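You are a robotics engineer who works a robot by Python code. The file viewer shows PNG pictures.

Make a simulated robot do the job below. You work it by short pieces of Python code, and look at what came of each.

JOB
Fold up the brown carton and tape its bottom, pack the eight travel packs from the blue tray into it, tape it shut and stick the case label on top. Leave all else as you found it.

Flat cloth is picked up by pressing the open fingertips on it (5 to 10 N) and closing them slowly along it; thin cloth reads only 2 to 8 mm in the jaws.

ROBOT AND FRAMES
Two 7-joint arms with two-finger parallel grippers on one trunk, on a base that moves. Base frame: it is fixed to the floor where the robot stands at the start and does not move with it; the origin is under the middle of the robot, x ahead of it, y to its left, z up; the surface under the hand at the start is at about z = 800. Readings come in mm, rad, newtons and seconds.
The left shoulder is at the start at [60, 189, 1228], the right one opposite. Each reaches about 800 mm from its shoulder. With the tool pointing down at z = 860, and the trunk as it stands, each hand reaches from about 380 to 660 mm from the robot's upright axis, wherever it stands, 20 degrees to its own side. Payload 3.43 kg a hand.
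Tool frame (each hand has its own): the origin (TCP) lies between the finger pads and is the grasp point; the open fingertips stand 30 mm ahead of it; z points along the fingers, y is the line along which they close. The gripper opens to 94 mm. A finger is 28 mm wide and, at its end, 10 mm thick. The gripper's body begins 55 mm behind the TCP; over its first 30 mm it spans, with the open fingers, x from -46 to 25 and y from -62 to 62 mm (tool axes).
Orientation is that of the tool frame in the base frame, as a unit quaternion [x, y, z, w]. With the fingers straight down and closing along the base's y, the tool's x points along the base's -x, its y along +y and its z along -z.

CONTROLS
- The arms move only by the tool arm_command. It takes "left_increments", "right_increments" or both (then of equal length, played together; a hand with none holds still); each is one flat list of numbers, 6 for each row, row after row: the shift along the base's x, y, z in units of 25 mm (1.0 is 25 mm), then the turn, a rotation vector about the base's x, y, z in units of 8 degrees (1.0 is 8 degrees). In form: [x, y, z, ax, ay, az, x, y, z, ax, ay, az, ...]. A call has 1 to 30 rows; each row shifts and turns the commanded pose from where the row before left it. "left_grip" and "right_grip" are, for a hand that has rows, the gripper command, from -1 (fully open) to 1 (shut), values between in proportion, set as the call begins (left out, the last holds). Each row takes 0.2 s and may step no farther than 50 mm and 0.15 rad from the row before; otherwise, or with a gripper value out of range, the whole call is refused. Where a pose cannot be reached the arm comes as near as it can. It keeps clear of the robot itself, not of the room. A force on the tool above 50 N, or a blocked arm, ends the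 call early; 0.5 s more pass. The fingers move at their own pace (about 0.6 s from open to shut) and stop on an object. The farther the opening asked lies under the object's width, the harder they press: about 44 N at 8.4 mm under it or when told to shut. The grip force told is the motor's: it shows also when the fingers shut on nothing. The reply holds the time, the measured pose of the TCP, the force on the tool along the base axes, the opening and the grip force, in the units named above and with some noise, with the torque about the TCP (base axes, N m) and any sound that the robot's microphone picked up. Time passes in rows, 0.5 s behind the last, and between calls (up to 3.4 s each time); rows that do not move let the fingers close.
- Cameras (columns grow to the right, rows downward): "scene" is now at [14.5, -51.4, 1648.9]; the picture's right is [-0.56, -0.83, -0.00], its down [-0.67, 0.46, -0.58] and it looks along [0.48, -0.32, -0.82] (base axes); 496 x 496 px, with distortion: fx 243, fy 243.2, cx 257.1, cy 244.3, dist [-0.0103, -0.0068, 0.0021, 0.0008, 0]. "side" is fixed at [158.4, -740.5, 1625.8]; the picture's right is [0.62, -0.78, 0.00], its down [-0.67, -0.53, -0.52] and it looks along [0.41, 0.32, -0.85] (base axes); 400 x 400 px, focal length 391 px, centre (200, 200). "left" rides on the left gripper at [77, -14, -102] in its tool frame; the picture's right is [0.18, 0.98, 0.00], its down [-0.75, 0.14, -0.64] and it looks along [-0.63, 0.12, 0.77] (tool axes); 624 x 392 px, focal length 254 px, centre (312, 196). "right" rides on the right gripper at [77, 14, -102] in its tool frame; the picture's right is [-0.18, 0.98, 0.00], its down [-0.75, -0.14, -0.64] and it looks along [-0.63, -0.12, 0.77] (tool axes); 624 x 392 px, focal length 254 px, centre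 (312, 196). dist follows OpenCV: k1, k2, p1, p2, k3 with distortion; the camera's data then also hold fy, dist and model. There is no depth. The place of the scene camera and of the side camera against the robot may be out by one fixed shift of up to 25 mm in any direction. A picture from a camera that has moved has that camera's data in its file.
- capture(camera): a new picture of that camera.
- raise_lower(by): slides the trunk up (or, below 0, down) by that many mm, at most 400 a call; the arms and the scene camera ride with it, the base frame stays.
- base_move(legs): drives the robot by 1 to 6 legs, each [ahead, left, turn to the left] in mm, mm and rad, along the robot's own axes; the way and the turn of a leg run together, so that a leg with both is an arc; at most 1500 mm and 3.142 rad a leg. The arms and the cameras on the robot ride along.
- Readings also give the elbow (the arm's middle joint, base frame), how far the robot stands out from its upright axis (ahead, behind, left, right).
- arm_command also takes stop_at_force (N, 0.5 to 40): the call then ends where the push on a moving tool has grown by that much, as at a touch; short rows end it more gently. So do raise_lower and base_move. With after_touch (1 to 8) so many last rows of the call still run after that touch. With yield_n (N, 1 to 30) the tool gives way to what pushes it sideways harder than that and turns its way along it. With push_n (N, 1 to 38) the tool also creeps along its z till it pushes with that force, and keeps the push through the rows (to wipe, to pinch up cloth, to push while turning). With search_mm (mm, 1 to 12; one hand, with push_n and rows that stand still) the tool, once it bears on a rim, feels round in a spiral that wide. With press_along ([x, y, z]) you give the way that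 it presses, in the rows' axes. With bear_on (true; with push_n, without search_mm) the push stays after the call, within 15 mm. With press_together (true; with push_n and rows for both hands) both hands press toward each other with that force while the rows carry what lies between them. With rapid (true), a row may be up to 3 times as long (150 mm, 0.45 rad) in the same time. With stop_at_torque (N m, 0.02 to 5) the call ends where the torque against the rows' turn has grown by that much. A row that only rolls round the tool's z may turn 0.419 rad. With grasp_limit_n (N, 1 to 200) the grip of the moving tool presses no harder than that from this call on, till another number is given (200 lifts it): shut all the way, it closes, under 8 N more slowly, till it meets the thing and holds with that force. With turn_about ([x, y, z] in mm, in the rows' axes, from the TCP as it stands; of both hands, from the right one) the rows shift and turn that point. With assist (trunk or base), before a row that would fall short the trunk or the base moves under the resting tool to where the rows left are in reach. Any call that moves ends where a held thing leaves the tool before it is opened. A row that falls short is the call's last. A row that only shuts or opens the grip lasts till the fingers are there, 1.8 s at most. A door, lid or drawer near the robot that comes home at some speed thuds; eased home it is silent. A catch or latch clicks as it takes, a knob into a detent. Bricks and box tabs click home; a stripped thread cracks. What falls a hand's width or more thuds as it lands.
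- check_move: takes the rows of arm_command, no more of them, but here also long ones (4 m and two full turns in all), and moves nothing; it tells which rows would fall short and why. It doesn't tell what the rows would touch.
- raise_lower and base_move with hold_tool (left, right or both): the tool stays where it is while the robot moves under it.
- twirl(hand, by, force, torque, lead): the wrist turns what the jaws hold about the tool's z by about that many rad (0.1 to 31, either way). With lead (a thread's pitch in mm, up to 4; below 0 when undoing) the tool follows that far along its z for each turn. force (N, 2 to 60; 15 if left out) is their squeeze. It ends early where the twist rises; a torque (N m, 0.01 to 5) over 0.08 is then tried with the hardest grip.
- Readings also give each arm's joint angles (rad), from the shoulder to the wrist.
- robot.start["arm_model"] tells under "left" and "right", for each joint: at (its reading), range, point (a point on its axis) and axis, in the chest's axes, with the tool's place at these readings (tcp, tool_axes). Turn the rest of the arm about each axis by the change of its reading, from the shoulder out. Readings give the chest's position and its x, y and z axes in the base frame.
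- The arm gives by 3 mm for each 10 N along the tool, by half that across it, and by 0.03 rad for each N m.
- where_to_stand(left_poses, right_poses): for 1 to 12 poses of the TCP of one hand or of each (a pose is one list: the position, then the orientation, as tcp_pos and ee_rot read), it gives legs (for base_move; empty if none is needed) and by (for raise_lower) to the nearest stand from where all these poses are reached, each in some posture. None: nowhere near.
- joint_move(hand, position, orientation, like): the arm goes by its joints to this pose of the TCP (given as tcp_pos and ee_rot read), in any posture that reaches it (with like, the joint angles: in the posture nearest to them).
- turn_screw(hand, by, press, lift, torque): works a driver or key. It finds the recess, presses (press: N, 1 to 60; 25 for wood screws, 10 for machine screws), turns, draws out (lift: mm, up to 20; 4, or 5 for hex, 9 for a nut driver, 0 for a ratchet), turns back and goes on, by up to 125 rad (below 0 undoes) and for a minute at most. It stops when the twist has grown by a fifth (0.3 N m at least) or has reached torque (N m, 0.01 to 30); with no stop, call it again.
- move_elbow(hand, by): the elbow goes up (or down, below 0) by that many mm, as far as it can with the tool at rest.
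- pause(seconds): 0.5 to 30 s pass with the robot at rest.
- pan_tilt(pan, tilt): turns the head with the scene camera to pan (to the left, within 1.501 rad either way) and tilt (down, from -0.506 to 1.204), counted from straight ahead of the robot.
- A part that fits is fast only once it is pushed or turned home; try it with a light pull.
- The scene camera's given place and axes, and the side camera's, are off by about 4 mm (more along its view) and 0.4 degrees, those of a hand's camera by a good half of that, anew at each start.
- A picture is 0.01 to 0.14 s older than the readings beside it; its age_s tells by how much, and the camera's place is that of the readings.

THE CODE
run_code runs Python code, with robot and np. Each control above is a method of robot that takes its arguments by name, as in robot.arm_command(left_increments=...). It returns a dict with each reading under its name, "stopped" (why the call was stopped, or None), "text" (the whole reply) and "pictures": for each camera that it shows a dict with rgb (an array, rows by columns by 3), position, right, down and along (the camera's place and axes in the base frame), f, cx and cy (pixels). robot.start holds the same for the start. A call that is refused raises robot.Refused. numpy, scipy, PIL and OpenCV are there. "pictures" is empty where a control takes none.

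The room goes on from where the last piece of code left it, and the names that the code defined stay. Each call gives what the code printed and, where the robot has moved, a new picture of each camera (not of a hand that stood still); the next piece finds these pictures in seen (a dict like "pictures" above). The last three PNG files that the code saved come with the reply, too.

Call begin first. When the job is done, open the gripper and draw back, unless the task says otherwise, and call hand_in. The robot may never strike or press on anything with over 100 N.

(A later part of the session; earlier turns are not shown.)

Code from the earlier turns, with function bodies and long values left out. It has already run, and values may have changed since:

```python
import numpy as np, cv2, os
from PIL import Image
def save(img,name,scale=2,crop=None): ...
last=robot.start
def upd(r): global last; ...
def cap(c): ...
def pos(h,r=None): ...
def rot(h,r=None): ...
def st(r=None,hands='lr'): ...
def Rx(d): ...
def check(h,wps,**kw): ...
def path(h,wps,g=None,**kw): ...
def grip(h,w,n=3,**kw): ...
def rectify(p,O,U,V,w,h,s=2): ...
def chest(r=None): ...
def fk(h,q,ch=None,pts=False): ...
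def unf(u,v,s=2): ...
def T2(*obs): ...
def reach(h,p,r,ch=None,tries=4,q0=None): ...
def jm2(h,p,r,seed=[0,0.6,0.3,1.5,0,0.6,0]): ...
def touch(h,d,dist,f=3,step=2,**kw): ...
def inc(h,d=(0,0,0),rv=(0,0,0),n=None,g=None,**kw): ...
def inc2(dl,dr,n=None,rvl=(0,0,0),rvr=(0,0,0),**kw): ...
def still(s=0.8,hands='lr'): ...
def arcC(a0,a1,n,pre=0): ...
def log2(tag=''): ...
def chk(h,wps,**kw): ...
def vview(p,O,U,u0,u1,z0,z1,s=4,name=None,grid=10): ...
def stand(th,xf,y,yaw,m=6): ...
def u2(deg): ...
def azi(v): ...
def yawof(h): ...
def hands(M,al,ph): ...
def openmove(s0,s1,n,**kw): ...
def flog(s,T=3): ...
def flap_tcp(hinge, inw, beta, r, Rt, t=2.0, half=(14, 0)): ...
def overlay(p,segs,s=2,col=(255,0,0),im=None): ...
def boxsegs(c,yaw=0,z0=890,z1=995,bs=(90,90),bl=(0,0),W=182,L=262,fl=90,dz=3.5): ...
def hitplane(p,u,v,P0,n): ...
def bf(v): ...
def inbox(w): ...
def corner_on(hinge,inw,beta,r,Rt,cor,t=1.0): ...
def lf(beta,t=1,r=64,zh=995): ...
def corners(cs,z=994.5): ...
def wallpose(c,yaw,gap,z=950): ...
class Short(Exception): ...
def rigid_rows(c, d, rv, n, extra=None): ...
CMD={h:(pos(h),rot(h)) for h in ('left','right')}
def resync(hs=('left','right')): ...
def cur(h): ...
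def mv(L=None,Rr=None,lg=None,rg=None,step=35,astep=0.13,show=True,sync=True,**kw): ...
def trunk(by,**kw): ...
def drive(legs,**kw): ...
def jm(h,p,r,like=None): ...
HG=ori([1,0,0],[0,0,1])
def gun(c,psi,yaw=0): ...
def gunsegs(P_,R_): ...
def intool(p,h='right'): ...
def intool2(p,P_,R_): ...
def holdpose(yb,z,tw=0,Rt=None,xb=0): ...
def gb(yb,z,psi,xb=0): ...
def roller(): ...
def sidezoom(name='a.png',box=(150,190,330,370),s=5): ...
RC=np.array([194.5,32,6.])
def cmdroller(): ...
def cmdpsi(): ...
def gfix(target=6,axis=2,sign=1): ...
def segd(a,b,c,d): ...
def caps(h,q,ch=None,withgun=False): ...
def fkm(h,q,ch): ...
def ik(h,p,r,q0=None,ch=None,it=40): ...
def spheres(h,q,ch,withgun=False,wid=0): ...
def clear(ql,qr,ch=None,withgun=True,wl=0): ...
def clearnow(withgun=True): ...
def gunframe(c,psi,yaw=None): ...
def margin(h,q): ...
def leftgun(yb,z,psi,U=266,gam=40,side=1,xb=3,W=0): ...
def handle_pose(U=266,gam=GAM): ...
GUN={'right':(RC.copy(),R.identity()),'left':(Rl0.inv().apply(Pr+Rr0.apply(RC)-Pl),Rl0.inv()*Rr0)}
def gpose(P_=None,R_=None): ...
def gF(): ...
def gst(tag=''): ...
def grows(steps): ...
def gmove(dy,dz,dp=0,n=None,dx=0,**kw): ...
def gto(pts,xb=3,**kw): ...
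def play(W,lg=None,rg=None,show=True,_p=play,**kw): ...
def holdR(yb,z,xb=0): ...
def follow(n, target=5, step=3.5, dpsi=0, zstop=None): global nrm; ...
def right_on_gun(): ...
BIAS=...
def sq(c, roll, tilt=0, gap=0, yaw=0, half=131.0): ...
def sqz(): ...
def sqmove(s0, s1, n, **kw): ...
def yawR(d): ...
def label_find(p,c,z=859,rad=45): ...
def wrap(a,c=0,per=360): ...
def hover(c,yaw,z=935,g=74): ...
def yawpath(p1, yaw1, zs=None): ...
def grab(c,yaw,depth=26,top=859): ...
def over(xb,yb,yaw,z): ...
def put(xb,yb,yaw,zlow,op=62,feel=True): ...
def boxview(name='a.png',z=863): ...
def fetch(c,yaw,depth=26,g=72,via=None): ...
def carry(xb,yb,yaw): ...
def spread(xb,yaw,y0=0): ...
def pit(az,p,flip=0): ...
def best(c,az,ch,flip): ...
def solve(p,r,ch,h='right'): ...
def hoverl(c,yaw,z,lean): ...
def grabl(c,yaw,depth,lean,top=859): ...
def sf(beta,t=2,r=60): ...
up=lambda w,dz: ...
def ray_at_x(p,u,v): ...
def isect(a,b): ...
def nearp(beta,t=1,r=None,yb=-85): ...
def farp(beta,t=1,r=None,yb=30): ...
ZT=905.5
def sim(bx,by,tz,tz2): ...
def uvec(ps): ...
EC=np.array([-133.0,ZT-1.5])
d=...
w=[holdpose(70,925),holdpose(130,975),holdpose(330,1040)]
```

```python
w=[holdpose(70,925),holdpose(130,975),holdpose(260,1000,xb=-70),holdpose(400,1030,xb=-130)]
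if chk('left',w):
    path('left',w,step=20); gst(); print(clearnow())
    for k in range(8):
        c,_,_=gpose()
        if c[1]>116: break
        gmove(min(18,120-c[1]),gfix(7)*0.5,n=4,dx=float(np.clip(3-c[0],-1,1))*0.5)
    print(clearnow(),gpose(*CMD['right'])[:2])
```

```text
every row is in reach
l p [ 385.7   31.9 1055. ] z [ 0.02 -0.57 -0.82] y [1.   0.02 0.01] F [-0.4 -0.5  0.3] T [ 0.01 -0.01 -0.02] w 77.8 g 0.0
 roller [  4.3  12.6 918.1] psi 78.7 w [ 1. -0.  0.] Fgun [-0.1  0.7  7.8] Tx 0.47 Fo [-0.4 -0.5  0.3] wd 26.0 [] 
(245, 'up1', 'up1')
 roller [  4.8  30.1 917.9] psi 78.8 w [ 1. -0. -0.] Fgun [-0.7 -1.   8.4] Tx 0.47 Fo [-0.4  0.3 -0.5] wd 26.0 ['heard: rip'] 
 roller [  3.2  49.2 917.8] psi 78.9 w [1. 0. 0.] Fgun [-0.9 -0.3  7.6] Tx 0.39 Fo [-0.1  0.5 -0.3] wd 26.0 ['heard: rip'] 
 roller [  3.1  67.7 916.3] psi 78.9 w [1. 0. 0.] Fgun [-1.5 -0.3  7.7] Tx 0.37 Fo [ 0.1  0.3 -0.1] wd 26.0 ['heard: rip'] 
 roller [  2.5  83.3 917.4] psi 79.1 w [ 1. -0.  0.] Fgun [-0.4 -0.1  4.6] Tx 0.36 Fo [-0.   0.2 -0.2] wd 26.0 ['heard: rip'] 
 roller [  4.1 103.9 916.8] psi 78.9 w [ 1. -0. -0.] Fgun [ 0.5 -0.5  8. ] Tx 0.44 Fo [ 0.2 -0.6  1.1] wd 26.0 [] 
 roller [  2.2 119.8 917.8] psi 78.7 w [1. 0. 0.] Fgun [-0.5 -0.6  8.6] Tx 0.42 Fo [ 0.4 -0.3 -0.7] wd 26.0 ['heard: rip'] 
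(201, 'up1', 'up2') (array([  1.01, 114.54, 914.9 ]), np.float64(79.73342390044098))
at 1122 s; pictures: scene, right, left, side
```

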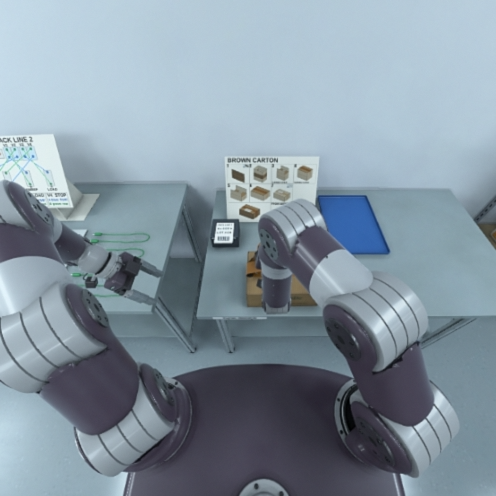

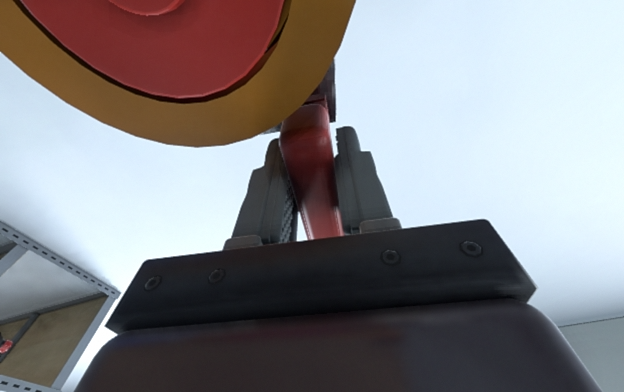

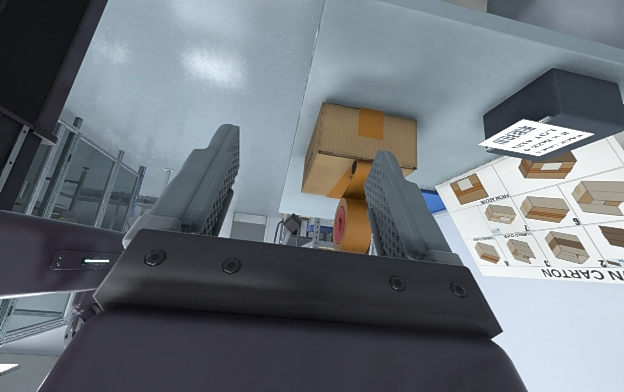

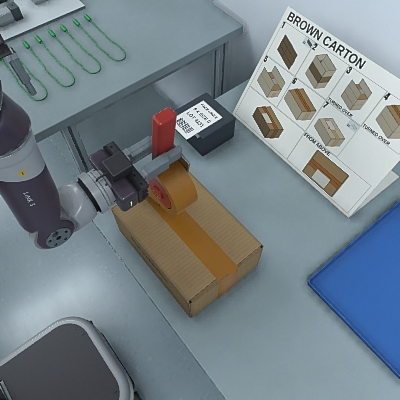

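```python
gmove(5.5,3.5,n=3,dx=1.5)
trunk(1318-chest()[0][2],hold_tool='right'); gst()
pl,rl=leftgun(122,918,140,gam=42,side=1); pre=pl-150*rl.as_matrix()[:,2]+[0,60,20]
q,e,a=ik('left',pre,rl,[0.5,0.5,0.7,1.6,-1.2,-1.0,-1.9],None,100); print(pre.round(),q.round(2),e,a,clear(q,last['right_joint angles'],None,True,78),last['left_joint angles'],pos('left'))
```

```text
roller [  2.1 117.7 918.3] psi 79.9 w [ 1.    0.   -0.01] Fgun [-0.6  0.6  1.1] Tx 0.08 Fo [ 0.1 -1.2  0. ] wd 26.0 [] 
l p [ 385.3   32.5 1116.3] z [ 0.02 -0.57 -0.82] y [1.   0.02 0.  ] F [ 0.4  0.6 -0.1] T [-0.01  0.02  0.  ] w 77.8 g 0.2
r p [ 521.5 -315.5 1104.4] z [ 1.    0.02 -0.  ] y [-0.02  0.98  0.18] F [ 1.2 -0.3 -1. ] T [ 0.22 -0.    0.  ] w 26.0 g 43.3
chest [  14. -289. 1318.]
 roller [  2.9 120.7 918.9] psi 79.6 w [ 1. -0. -0.] Fgun [ 0.7 -0.3  3.4] Tx 0.22 Fo [ 0.4  0.6 -0.1] wd 26.0 [] 
[ 409.   70. 1198.] [ 0.98  0.32  0.65  1.82 -1.72 -1.15 -1.75] 0.1077567740999441 0.00015374232475057412 (198, 'up1', 'up2') [0.67, 0.581, 0.4, 1.667, 0.581, 0.97, -2.676] [ 385.26   32.54 1116.3 ]
at 1125 s; pictures: scene, right, left, side
```

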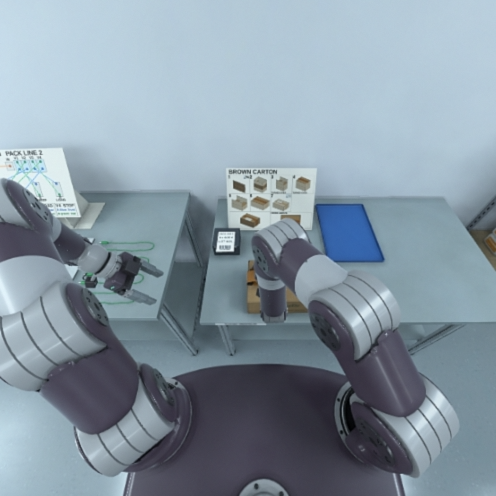

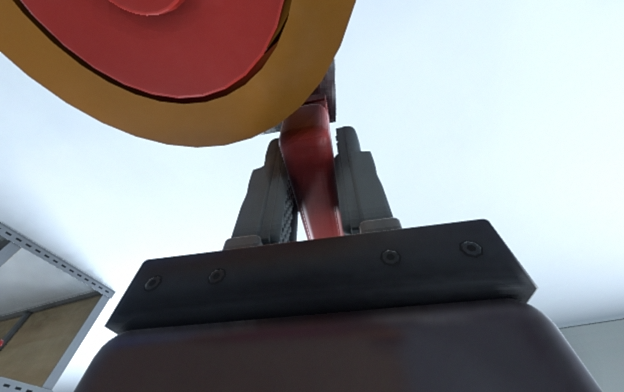

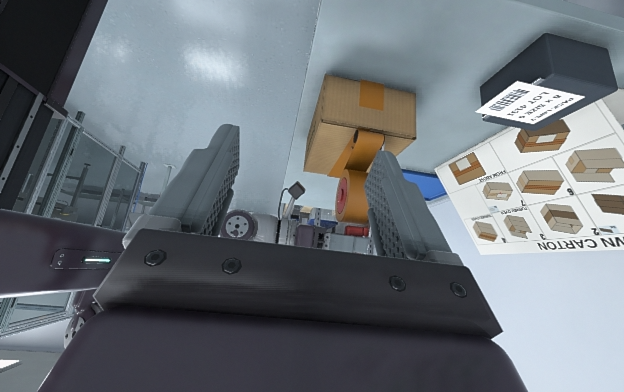

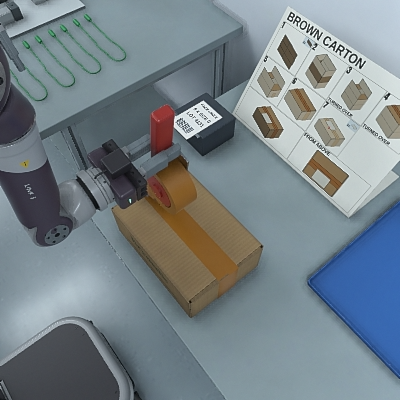

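```python
jm('left',pre,rl,q); grip('left',64,2,show=False)
for k in range(4):
    gmove(0.8,gfix(2)*0.7,15,n=5,dx=0)
print(clearnow(),gpose(*CMD['right'])[:2])
hp=handle_pose(); print(hp[0].round(1),hp[1].as_matrix().T.round(2))
```

```text
l p [ 410.7   70.2 1197.8] z [ 0.75 -0.49 -0.43] y [ 0.02 -0.64  0.77] F [0.9 0.3 1.2] T [ 0.    0.   -0.02] w 77.8 g 0.0
[0.974, 0.374, 0.515, 1.909, -1.719, -1.148, -1.752]
 roller [  1.7 118.  918.6] psi 94.7 w [ 1. -0.  0.] Fgun [-0.6 -1.1  7.3] Tx 0.19 Fo [-0.1 -0.2 -0.2] wd 26.0 [] 
 roller [  1.5 120.7 919.5] psi 109.7 w [ 1.  0. -0.] Fgun [-0.2  0.1  0.2] Tx 0.17 Fo [0.1 0.4 0.5] wd 26.0 [] 
 roller [  3.4 122.6 919.5] psi 124.7 w [ 1.  0. -0.] Fgun [-0.5 -0.3 -0.1] Tx 0.23 Fo [-0.1 -0.5  0.1] wd 26.0 [] 
 roller [  1.3 122.3 918.5] psi 140.0 w [ 1. -0. -0.] Fgun [0.4 0.4 2. ] Tx 0.07 Fo [ 1.6  0.2 -0.4] wd 26.0 [] 
(85, 'up1', 'up2') (array([  2.24, 122.99, 918.81]), np.float64(139.77866237477093))
[ 520.5  -63.9 1113.8] [[ 0.66  0.58  0.48]
 [ 0.02 -0.64  0.77]
 [ 0.75 -0.5  -0.43]]
at 1135 s; pictures: scene, right, left, side
```

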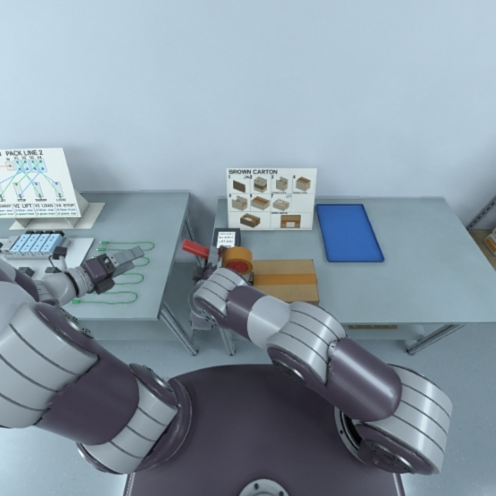

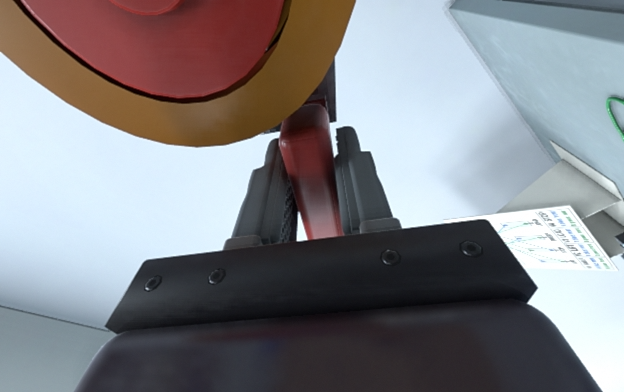

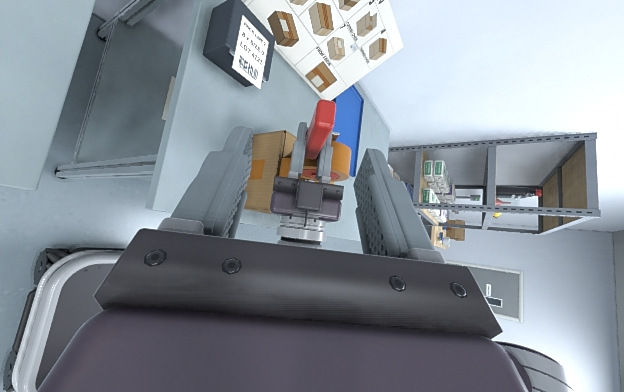

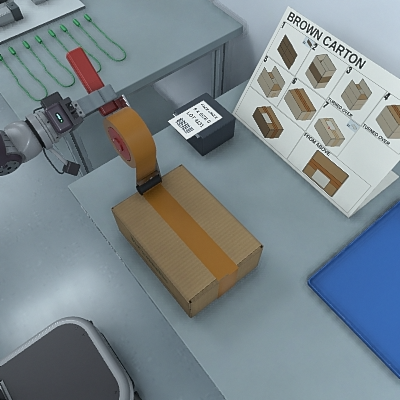

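```python
hp=handle_pose(); zz=hp[1].as_matrix()[:,2]
w=[(hp[0]-110*zz,hp[1]),(hp[0]-70*zz,hp[1])]
if chk('left',w+[hp]):
    path('left',w,step=20); upd(robot.pause(seconds=0.5)); l=cap('left'); print(clearnow(False))
    P_,R_=pos('right'),rot('right'); S=[]
    for sy in (-10,10):
        for sz in (-12,24): S.append((P_+R_.apply([30,sy,sz]),P_+R_.apply([-96,sy,sz])))
    Image.fromarray(overlay(l,S,3)[0:800,500:1400]).save('a.png')
```

```text
every row is in reach
l p [ 466.7  -29.6 1143.2] z [ 0.75 -0.5  -0.43] y [ 0.02 -0.64  0.77] F [ 0.1 -0.1  0.1] T [ 0.03 -0.03  0.  ] w 64.0 g 0.0
(51, 'f1', 'body')
at 1138 s; pictures: scene, left, side, a.png
```

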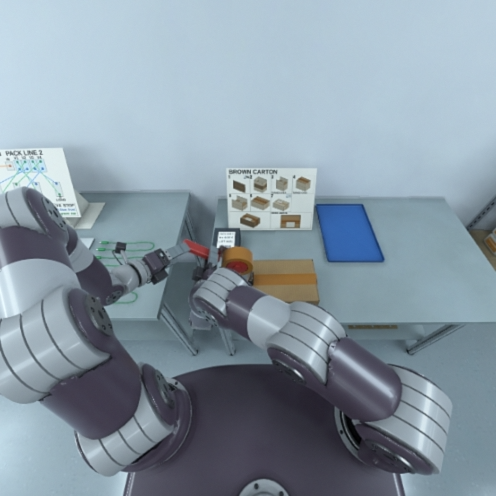

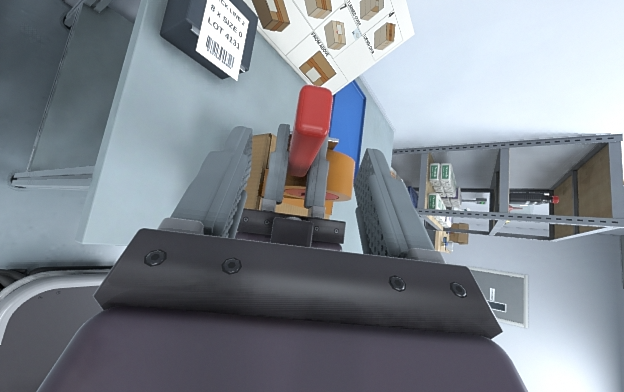

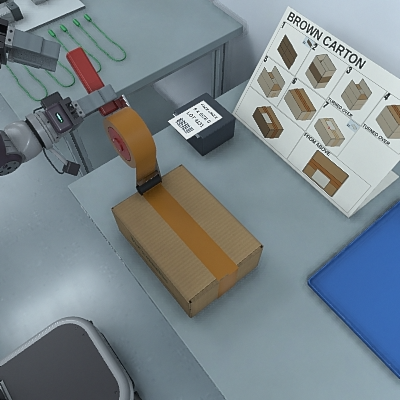

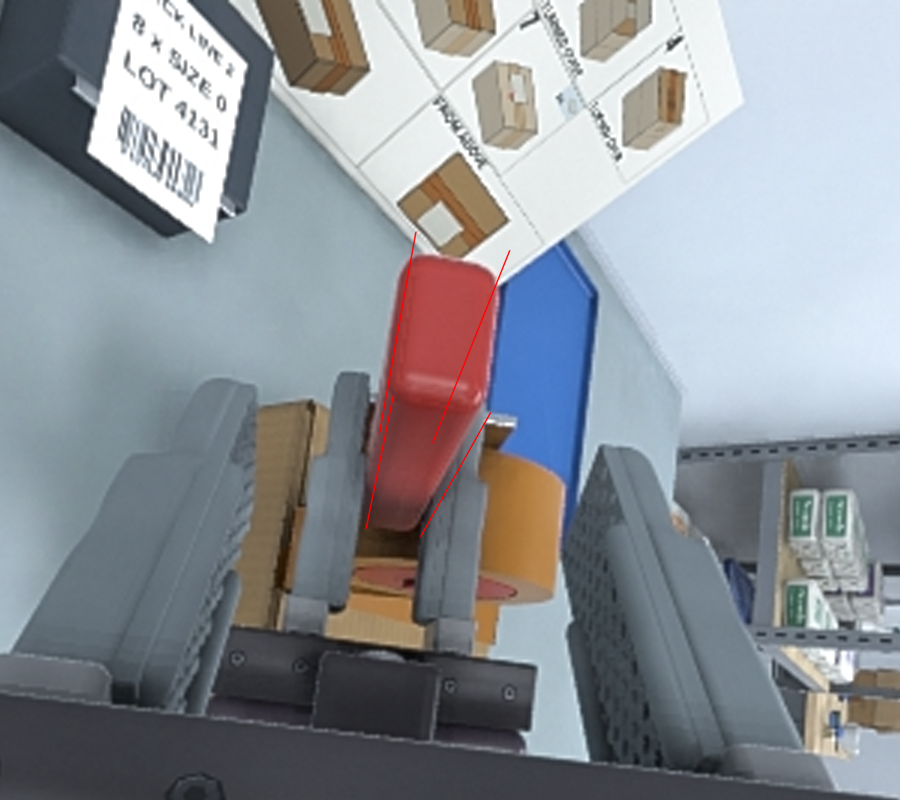

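```python
r=path('left',[hp],step=8,stop_at_force=6)
if r['stopped']: raise Short('touch')
Pr,Rr0=pos('right'),rot('right')
grip('left',0,7,grasp_limit_n=200); st()
if not 22<last['left_width']<30: raise Short('grip')
Pr,Rr0=pos('right'),rot('right'); Pl,Rl0=pos('left'),rot('left')
GUN['left']=(Rl0.inv().apply(Pr+Rr0.apply(RC)-Pl),Rl0.inv()*Rr0); print(GUN['left'][0].round(1),GUN['left'][1].as_matrix().round(2))
GH='left'; BIAS['left']=np.zeros(3); resync(['left'])
grip('right',52,4); gst()
```

```text
l p [ 519.1  -63.7 1115.7] z [ 0.75 -0.5  -0.43] y [ 0.01 -0.64  0.76] F [-0.6  0.5  0.1] T [-0.03 -0.02 -0.02] w 64.0 g 0.0
l p [ 519.2  -63.6 1115.6] z [ 0.75 -0.5  -0.43] y [ 0.02 -0.64  0.77] F [ 1.9 -1.4  2.6] T [-0.08  0.14 -0.13] w 26.3 g 44.6
l p [ 519.2  -63.6 1115.6] z [ 0.75 -0.5  -0.43] y [ 0.02 -0.64  0.77] F [ 1.9 -1.4  2.6] T [-0.08  0.14 -0.13] w 26.3 g 44.6
r p [ 515.5 -118.7 1067.6] z [ 1.    0.02 -0.  ] y [-0.02  0.64 -0.77] F [-1.1  1.  -6. ] T [ 0.1  -0.15  0.18] w 26.0 g 43.6
[-197.7  -33.6  180.3] [[-0.74  0.    0.67]
 [-0.   -1.    0.  ]
 [ 0.67  0.    0.74]]
r p [ 515.6 -118.3 1067.4] z [ 1.    0.02 -0.  ] y [-0.02  0.64 -0.77] F [0.1 0.5 0. ] T [-0.01  0.02  0.01] w 52.2 g 0.1
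 roller [  0.7 122.9 917.4] psi 140.2 w [ 1. -0. -0.] Fgun [-0.6  0.5  1.2] Tx -0.04 Fo [0.1 0.5 0. ] wd 26.3 []
at 1145 s; pictures: scene, right, left, side
```

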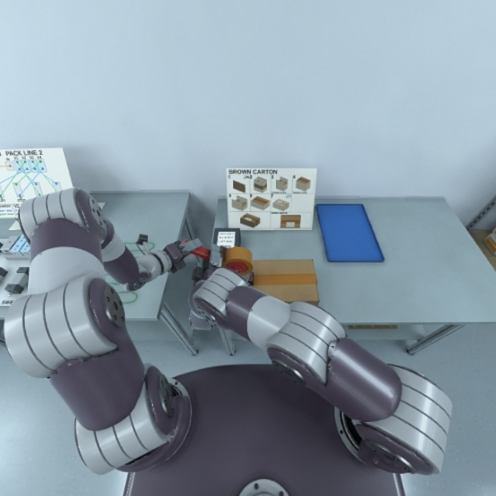

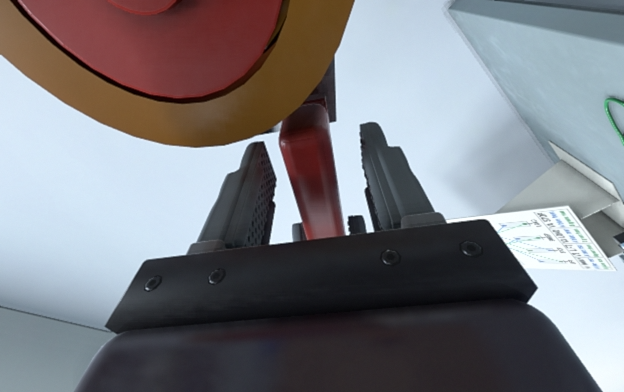

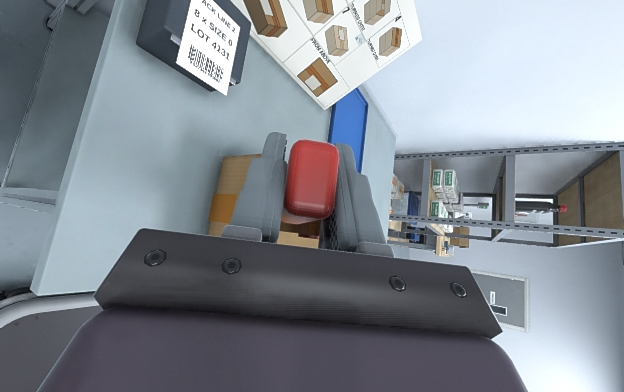

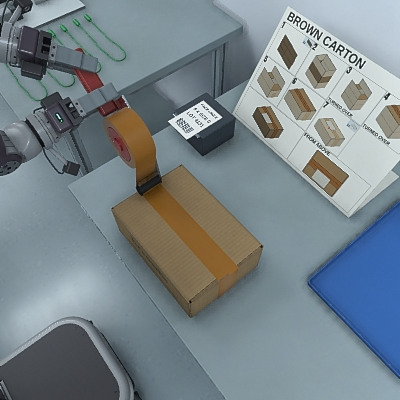

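```python
Pr,Rr0=cur('right'); b=Pr-80*Rr0.as_matrix()[:,2]
w=[(b,Rr0),((430,-250,1100),Rx(-125)*HG),((450,-520,1130),Rx(-70)*HG)]
if chk('right',w):
    path('right',w[:1],step=12,show=False); path('right',w[1:],step=28); gst()
    tp=holdR(-120,1030)
    q,e,a=ik('right',tp[0],tp[1],[0.2,0.9,0.3,1.3,-0.8,0.8,-0.8],None,100); print(tp[0].round(),q.round(2),e,last['right_joint angles'])
    q0=np.array(last['right_joint angles'])
    for t in np.linspace(0,1,9): print(fk('right',q0+(q-q0)*t)[0].round())
```

```text
every row is in reach
r p [ 450.5 -520.4 1128.3] z [ 1. -0.  0.] y [0.   0.94 0.34] F [-0.1  0.7  0.1] T [-0.01  0.03  0.02] w 52.2 g 0.2
 roller [ -0.3 121.4 916.9] psi 140.0 w [ 1. -0. -0.] Fgun [ 0.8 -0.3 -0.2] Tx -0.02 Fo [-0.1  0.7  0.1] wd 26.3 [] 
[ 528. -495. 1063.] [ 0.29  1.16 -0.22  1.6   0.74  0.94 -2.43] 2.5851543965846964 [0.25, 0.403, 1.267, 1.738, -0.257, -1.834, 0.283]
[ 450. -519. 1132.]
[ 487. -555. 1087.]
[ 509. -589. 1049.]
[ 517. -613. 1018.]
[ 517. -620.  997.]
[ 514. -607.  988.]
[ 515. -578.  994.]
[ 519. -537. 1018.]
[ 526. -494. 1062.]
at 1151 s; pictures: scene, right, side
```

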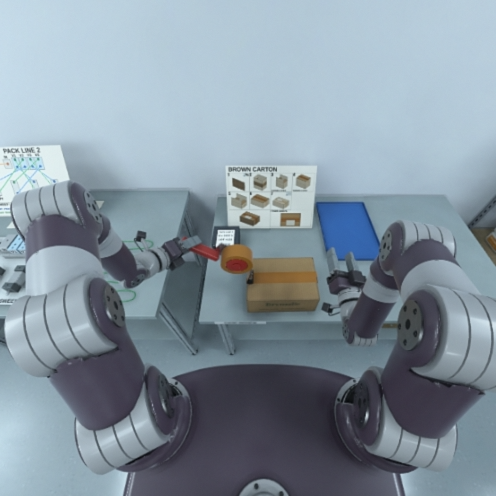

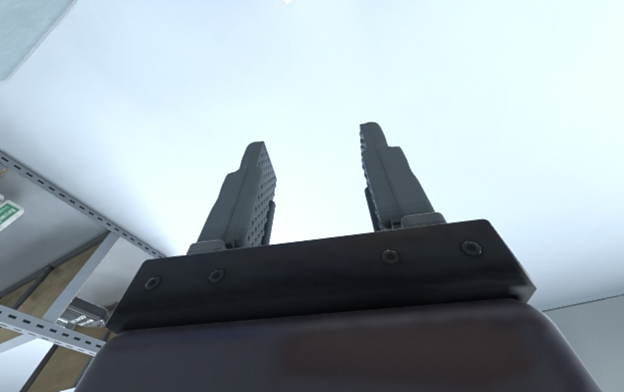

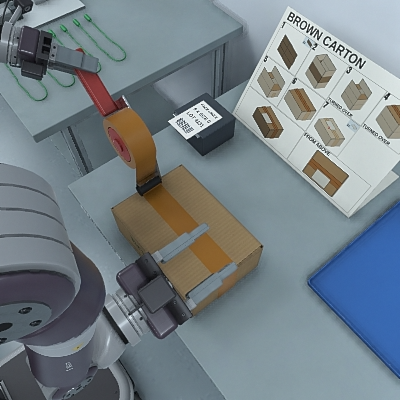

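```python
tp=holdR(-110,1005,xb=-25)
q,e,a=ik('right',tp[0],tp[1],[0.2,0.7,0.6,1.3,0.9,0.7,-2.4],None,100); print(q.round(2),e)
q0=np.array(last['right_joint angles']); print([fk('right',q0+(q-q0)*t)[0].round().tolist() for t in np.linspace(0,1,7)])
if e<1:
    jm('right',tp[0],tp[1],q)
    w=[holdR(-70,945),holdR(-70,ZT+6)]
    if chk('right',w):
        path('right',w,g=78,step=15)
        r=play({'right':[np.zeros(6)]*6},push_n=18,bear_on=True,press_along=[0,0,-1]); gst(); print(clearnow(False))
```

```text
[ 0.29  0.81  0.54  1.22  0.75  0.93 -2.45] 0.0831815223795698
[[450.0, -519.0, 1132.0], [485.0, -565.0, 1067.0], [494.0, -602.0, 1014.0], [489.0, -613.0, 979.0], [484.0, -591.0, 966.0], [488.0, -542.0, 984.0], [503.0, -486.0, 1038.0]]
r p [ 503.9 -485.8 1037.5] z [-0.02  0.57 -0.82] y [-1.   -0.02  0.01] F [-0.2  0.4  0.7] T [ 0.01 -0.02  0.02] w 52.2 g 0.1
[0.284, 0.782, 0.579, 1.201, 0.744, 0.939, -2.436]
every row is in reach
r p [ 526.  -445.6  944.6] z [-0.01  0.57 -0.82] y [-1.   -0.02 -0.  ] F [0.5 0.  0.1] T [-0.02  0.01 -0.02] w 78.2 g 0.0
r p [ 527.4 -445.5  935.7] z [-0.01  0.58 -0.82] y [-1.   -0.02 -0.  ] F [-4.1  0.3 20.5] T [0.16 0.27 0.  ] w 78.2 g 0.8
 roller [  0.1 122.2 916.3] psi 140.1 w [ 1. -0. -0.] Fgun [-0.1  1.3  0.5] Tx 0.05 Fo [-4.1  0.3 20.5] wd 26.3 [] 
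(248, 'up1', 'up1')
at 1158 s; pictures: scene, right, side
```

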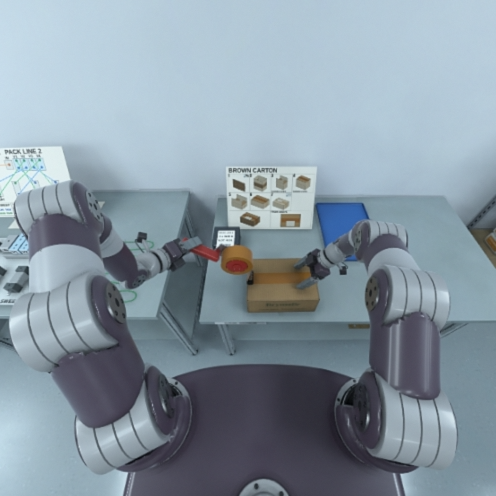

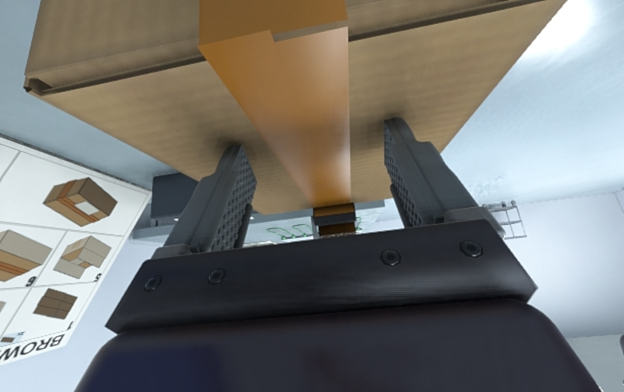

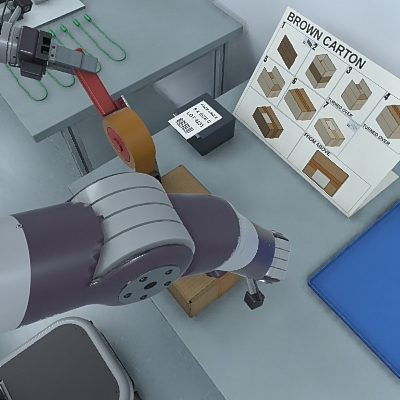

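```python
def comp(ps,F,c0=0.35):
    u=uvec(ps); v=np.array([-np.sin(np.radians(ps)),-np.cos(np.radians(ps))]); r=-(266*u+32*v); t=np.array([-r[1],r[0]])
    return c0*F+0.03e-3*t*(t@F)
print(gpose(*CMD['left'])[:2],comp(140,np.array([0,6.])),comp(149,np.array([6.,0])))
gmove(2.5,-2.5,n=2,dx=1); gmove(2.5,-2.5,n=2,dx=1); print(gpose(*CMD['left'])[:2])
```

```text
(array([  1.27, 122.38, 918.16]), np.float64(140.04790238716853)) [-6.45  8.14] [ 6.97 -6.26]
 roller [  0.5 120.8 916.8] psi 140.9 w [ 1.   -0.01 -0.  ] Fgun [ 0.  -0.6  0.8] Tx -0.42 Fo [-2.2  2.2 18. ] wd 26.3 [] 
 roller [  1.3 123.2 917.3] psi 141.2 w [ 1.   -0.01  0.  ] Fgun [-0.3  0.4  2. ] Tx -0.61 Fo [-1.9  1.2 18. ] wd 26.3 [] 
(array([  2.16, 124.97, 914.85]), np.float64(140.64639774541178))
at 1160 s; pictures: scene, left, side
```

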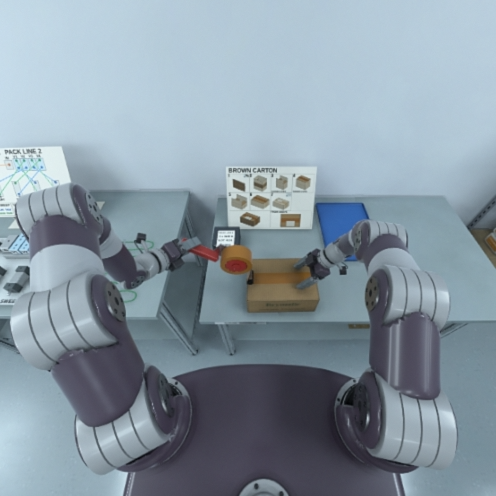

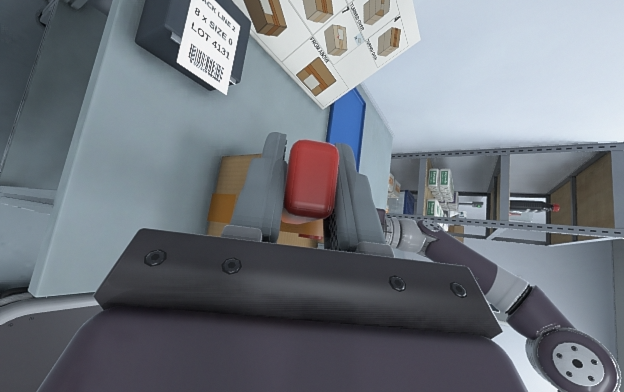

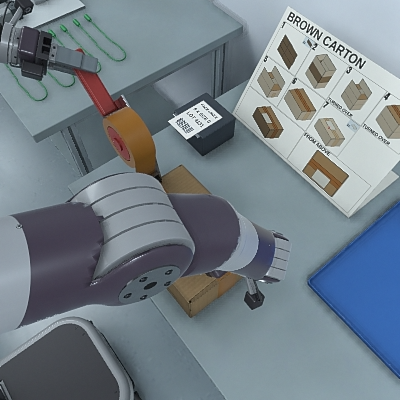

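```python
BIAS['left']=np.array([0,0,-3.8])
for s_ in [(3,0,1),(3,0,1),(3,0,1),(2,-1,1.5),(1,-2,1.5)]:
    gmove(*s_,n=2)
```

```text
roller [  2.9 127.  917.5] psi 142.2 w [ 1.   -0.01  0.  ] Fgun [-0.7  1.3  6.1] Tx -0.58 Fo [-1.7  0.4 18.2] wd 26.3 [] 
 roller [  0.7 129.5 917.1] psi 143.2 w [ 1.   -0.01 -0.  ] Fgun [-0.6 -0.6  5.3] Tx -0.53 Fo [-2.8  1.  18.6] wd 26.3 [] 
 roller [  2.9 140.3 909.1] psi 142.2 w [ 1. -0. -0.] Fgun [-0.5  3.   4.3] Tx 0.46 Fo [-2.9 -1.5 17.4] wd 26.3 [] 
 roller [  1.6 140.8 909.7] psi 143.8 w [ 1.   -0.01 -0.01] Fgun [0.  2.9 3.7] Tx 0.35 Fo [-2.9 -0.5 17.5] wd 26.3 [] 
 roller [  1.9 140.3 909.6] psi 145.9 w [ 1.   -0.01  0.  ] Fgun [-0.5  3.6  6.5] Tx -0.02 Fo [-3.1 -0.5 17.8] wd 26.3 []
at 1165 s; pictures: scene, left, side
```

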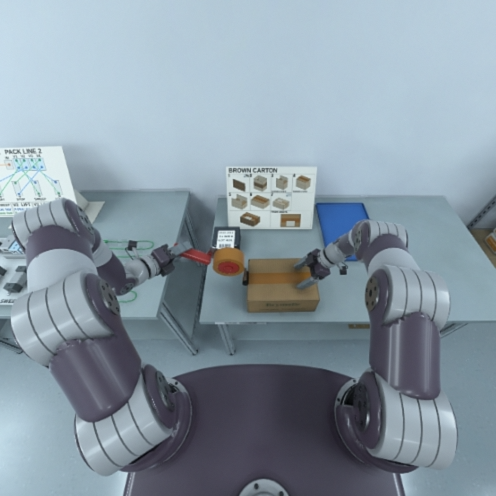

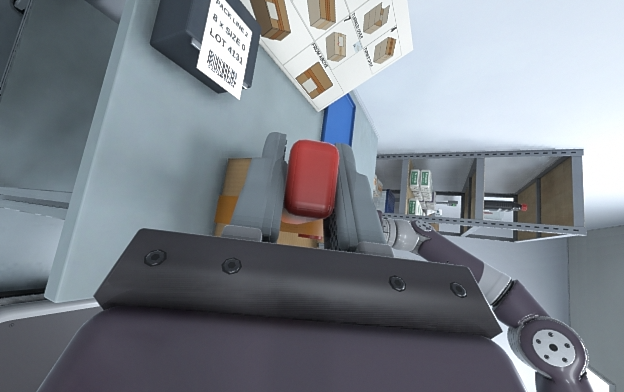

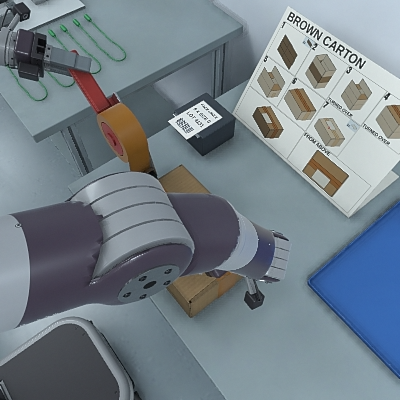

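```python
for k in range(6):
    gmove(1.5,-0.8,0.7,n=1)
    c,_,_=gpose()
    if c[2]<903: break
```

```text
roller [  2.6 141.5 908.9] psi 146.8 w [ 1.   -0.01  0.  ] Fgun [0.9 4.  6.8] Tx -0.04 Fo [-1.9 -0.5 16.8] wd 26.3 [] 
 roller [  1.6 145.  904. ] psi 146.4 w [ 1.   -0.01 -0.  ] Fgun [-0.4  0.5  3.6] Tx 0.63 Fo [-3.3  1.  18.5] wd 26.3 [] 
 roller [  1.8 146.3 902.4] psi 147.1 w [ 1.   -0.01 -0.  ] Fgun [0.9 1.3 4. ] Tx 0.69 Fo [-4.1  0.5 17.6] wd 26.3 []
at 1167 s; pictures: scene, left, side
```

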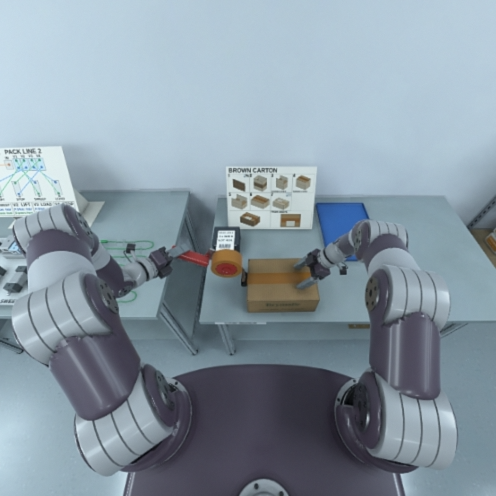

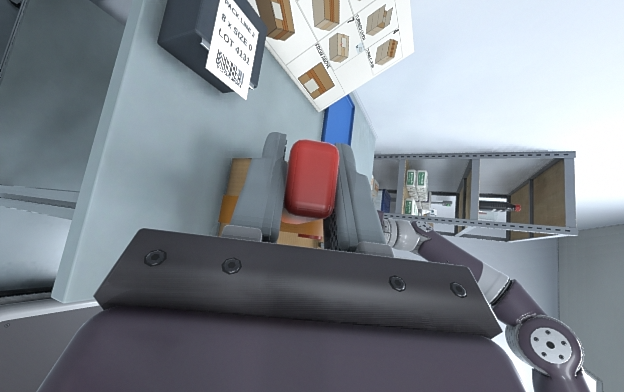

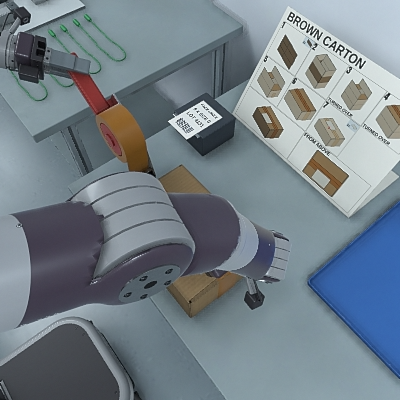

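```python
BIAS['left']=np.zeros(3)
for k in range(8):
    gmove(-2,1.0,0.3,n=1)
    if gF()[1]>5.2: break
for k in range(7):
    c,ps,_=gpose()
    if c[2]<851: break
    dy=float(np.clip((gF()[1]-6.5)*0.6,-1.5,1.5))
    gmove(dy,-min(10,c[2]-849),float(np.clip(149-ps,-1,1)),n=3)
```

```text
roller [  2.2 146.3 902.4] psi 147.0 w [ 1.   -0.01 -0.  ] Fgun [0.1 0.7 0. ] Tx 0.75 Fo [-3.3 -0.1 18.6] wd 26.3 [] 
 roller [  2.2 145.5 901.3] psi 146.8 w [ 1.   -0.01 -0.  ] Fgun [ 0.2  3.  -0.5] Tx 1.02 Fo [-2.6 -1.3 17. ] wd 26.3 [] 
 roller [  3.1 145.1 901.2] psi 146.9 w [ 1.   -0.01  0.  ] Fgun [-0.2  5.5  0.6] Tx 1.35 Fo [-1.6 -1.1 17.1] wd 26.3 ['heard: rip'] 
 roller [  3.6 145.7 891.1] psi 147.7 w [ 1.   -0.01  0.  ] Fgun [0.1 5.5 0. ] Tx 1.45 Fo [-2.8 -0.1 17.2] wd 26.3 [] 
 roller [  4.6 144.6 880.2] psi 148.6 w [ 1. -0.  0.] Fgun [0.7 4.3 1.2] Tx 1.34 Fo [-2.6 -0.6 18. ] wd 26.4 ['heard: rip'] 
 roller [  5.6 142.9 872.1] psi 149.0 w [ 1.   -0.    0.01] Fgun [-0.3  6.9  0.1] Tx 1.47 Fo [-2.4 -1.5 17. ] wd 26.4 [] 
 roller [  6.  144.2 859.6] psi 148.8 w [ 1.   -0.    0.01] Fgun [ 0.2  5.5 -0.3] Tx 1.46 Fo [-3.1 -1.6 17.7] wd 26.4 ['heard: rip'] 
['heard: snap, rip']
 roller [  5.8 143.9 850.9] psi 149.1 w [ 1.   -0.    0.01] Fgun [-0.1  6.6 -0.4] Tx 1.44 Fo [-2.6 -0.8 16.8] wd 26.4 ['heard: snap, rip']
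at 1175 s; pictures: scene, left, side
```

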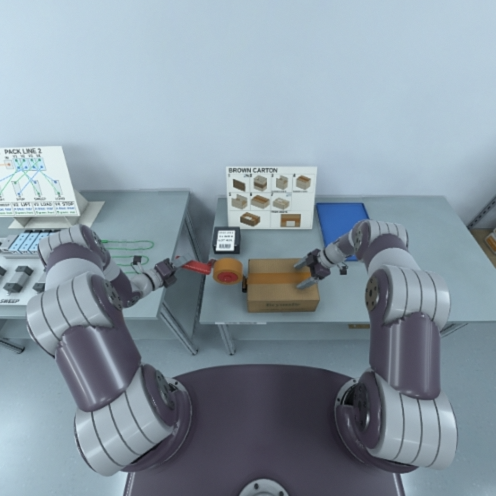

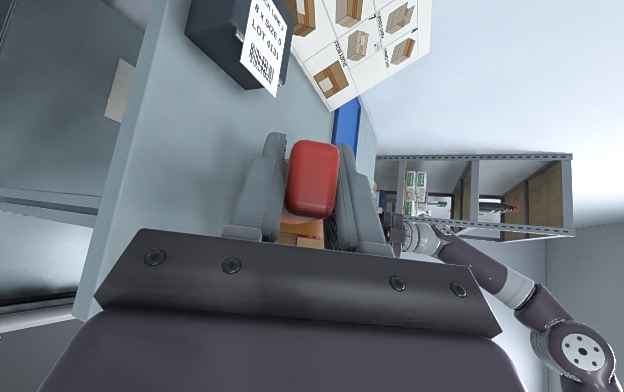

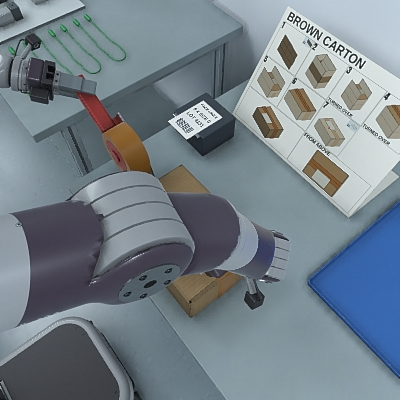

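```python
for k in range(7):
    dy=float(np.clip((gF()[1]-6)*0.6,-1.5,1.5))
    r=gmove(dy,0,-4,n=2)
    if 'snap' in r['text']: break
```

```text
roller [  2.6 143.9 849.9] psi 145.3 w [ 1. -0. -0.] Fgun [-0.3  4.7 -0.1] Tx 1.44 Fo [-3.  -1.8 18.7] wd 26.4 [] 
 roller [  2.8 142.8 851.7] psi 141.3 w [ 1.   -0.01  0.  ] Fgun [ 0.7  3.7 -0.4] Tx 1.41 Fo [-3.2 -2.1 18.7] wd 26.4 [] 
 roller [  4.6 142.5 851.8] psi 137.1 w [ 1.   -0.01  0.  ] Fgun [0.  4.4 0.8] Tx 1.48 Fo [-3.1 -0.7 17.6] wd 26.4 [] 
 roller [  2.7 142.5 852.1] psi 133.1 w [ 1.   -0.    0.01] Fgun [0.7 3.6 0.6] Tx 1.53 Fo [-3.6 -1.2 18. ] wd 26.4 [] 
['heard: snap']
 roller [  5.2 143.6 854.3] psi 128.8 w [ 1.   -0.01  0.01] Fgun [-0.   5.5  0.2] Tx 1.67 Fo [-3.6 -1.1 18.6] wd 26.5 ['heard: snap']
at 1179 s; pictures: scene, left, side
```

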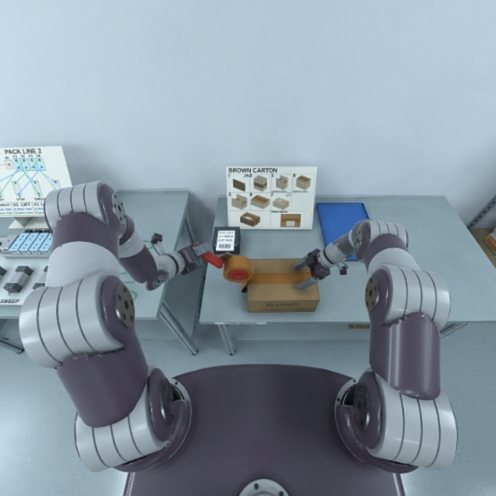

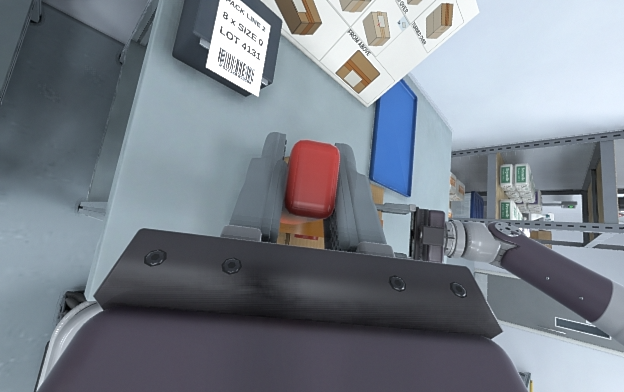

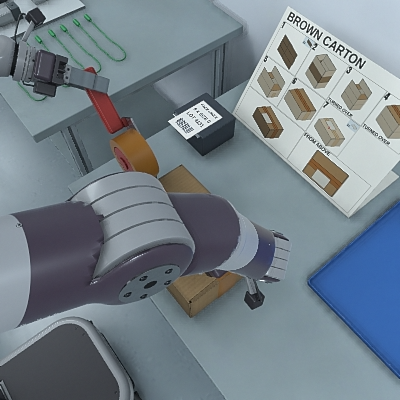

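```python
gmove(15,-4,0,n=3); gmove(45,0,6,n=6)
resync(['right'])
w=[holdR(-70,925),holdR(-130,965),holdR(-230,975,xb=-10)]
if chk('right',w): path('right',w,step=15)
upd(robot.pause(seconds=0.6)); gst()
r_=cap('right'); save(r_,'a.png',2); save(cap('scene'),'b.png',6,(190,220,380,330))
```

```text
roller [  1.6 147.3 854.7] psi 131.0 w [ 1.   -0.01  0.  ] Fgun [-0.1 -0.3 -0.4] Tx 0.49 Fo [-3.3  0.3 18.1] wd 26.3 [] 
 roller [  1.7 193.6 853.3] psi 136.8 w [ 1.   -0.01 -0.  ] Fgun [-0.3  0.8 -0.2] Tx 0.50 Fo [-3.6 -0.  18.6] wd 26.3 [] 
right hand would fall short: row 3 (row 3: joint 3, 6 at its end (1 is at the shoulder); short by 46.0 mm and 0.017 rad; another posture of the arm reaches the last pose; with assist the robot looks for a place from which the rows are in reach)
 roller [  1.7 193.6 853.3] psi 136.8 w [ 1.   -0.01 -0.  ] Fgun [-0.4  0.3  1. ] Tx 0.52 Fo [-3.5  0.7 17.8] wd 26.3 []
at 1183 s; pictures: scene, left, side, a.png, b.png
```

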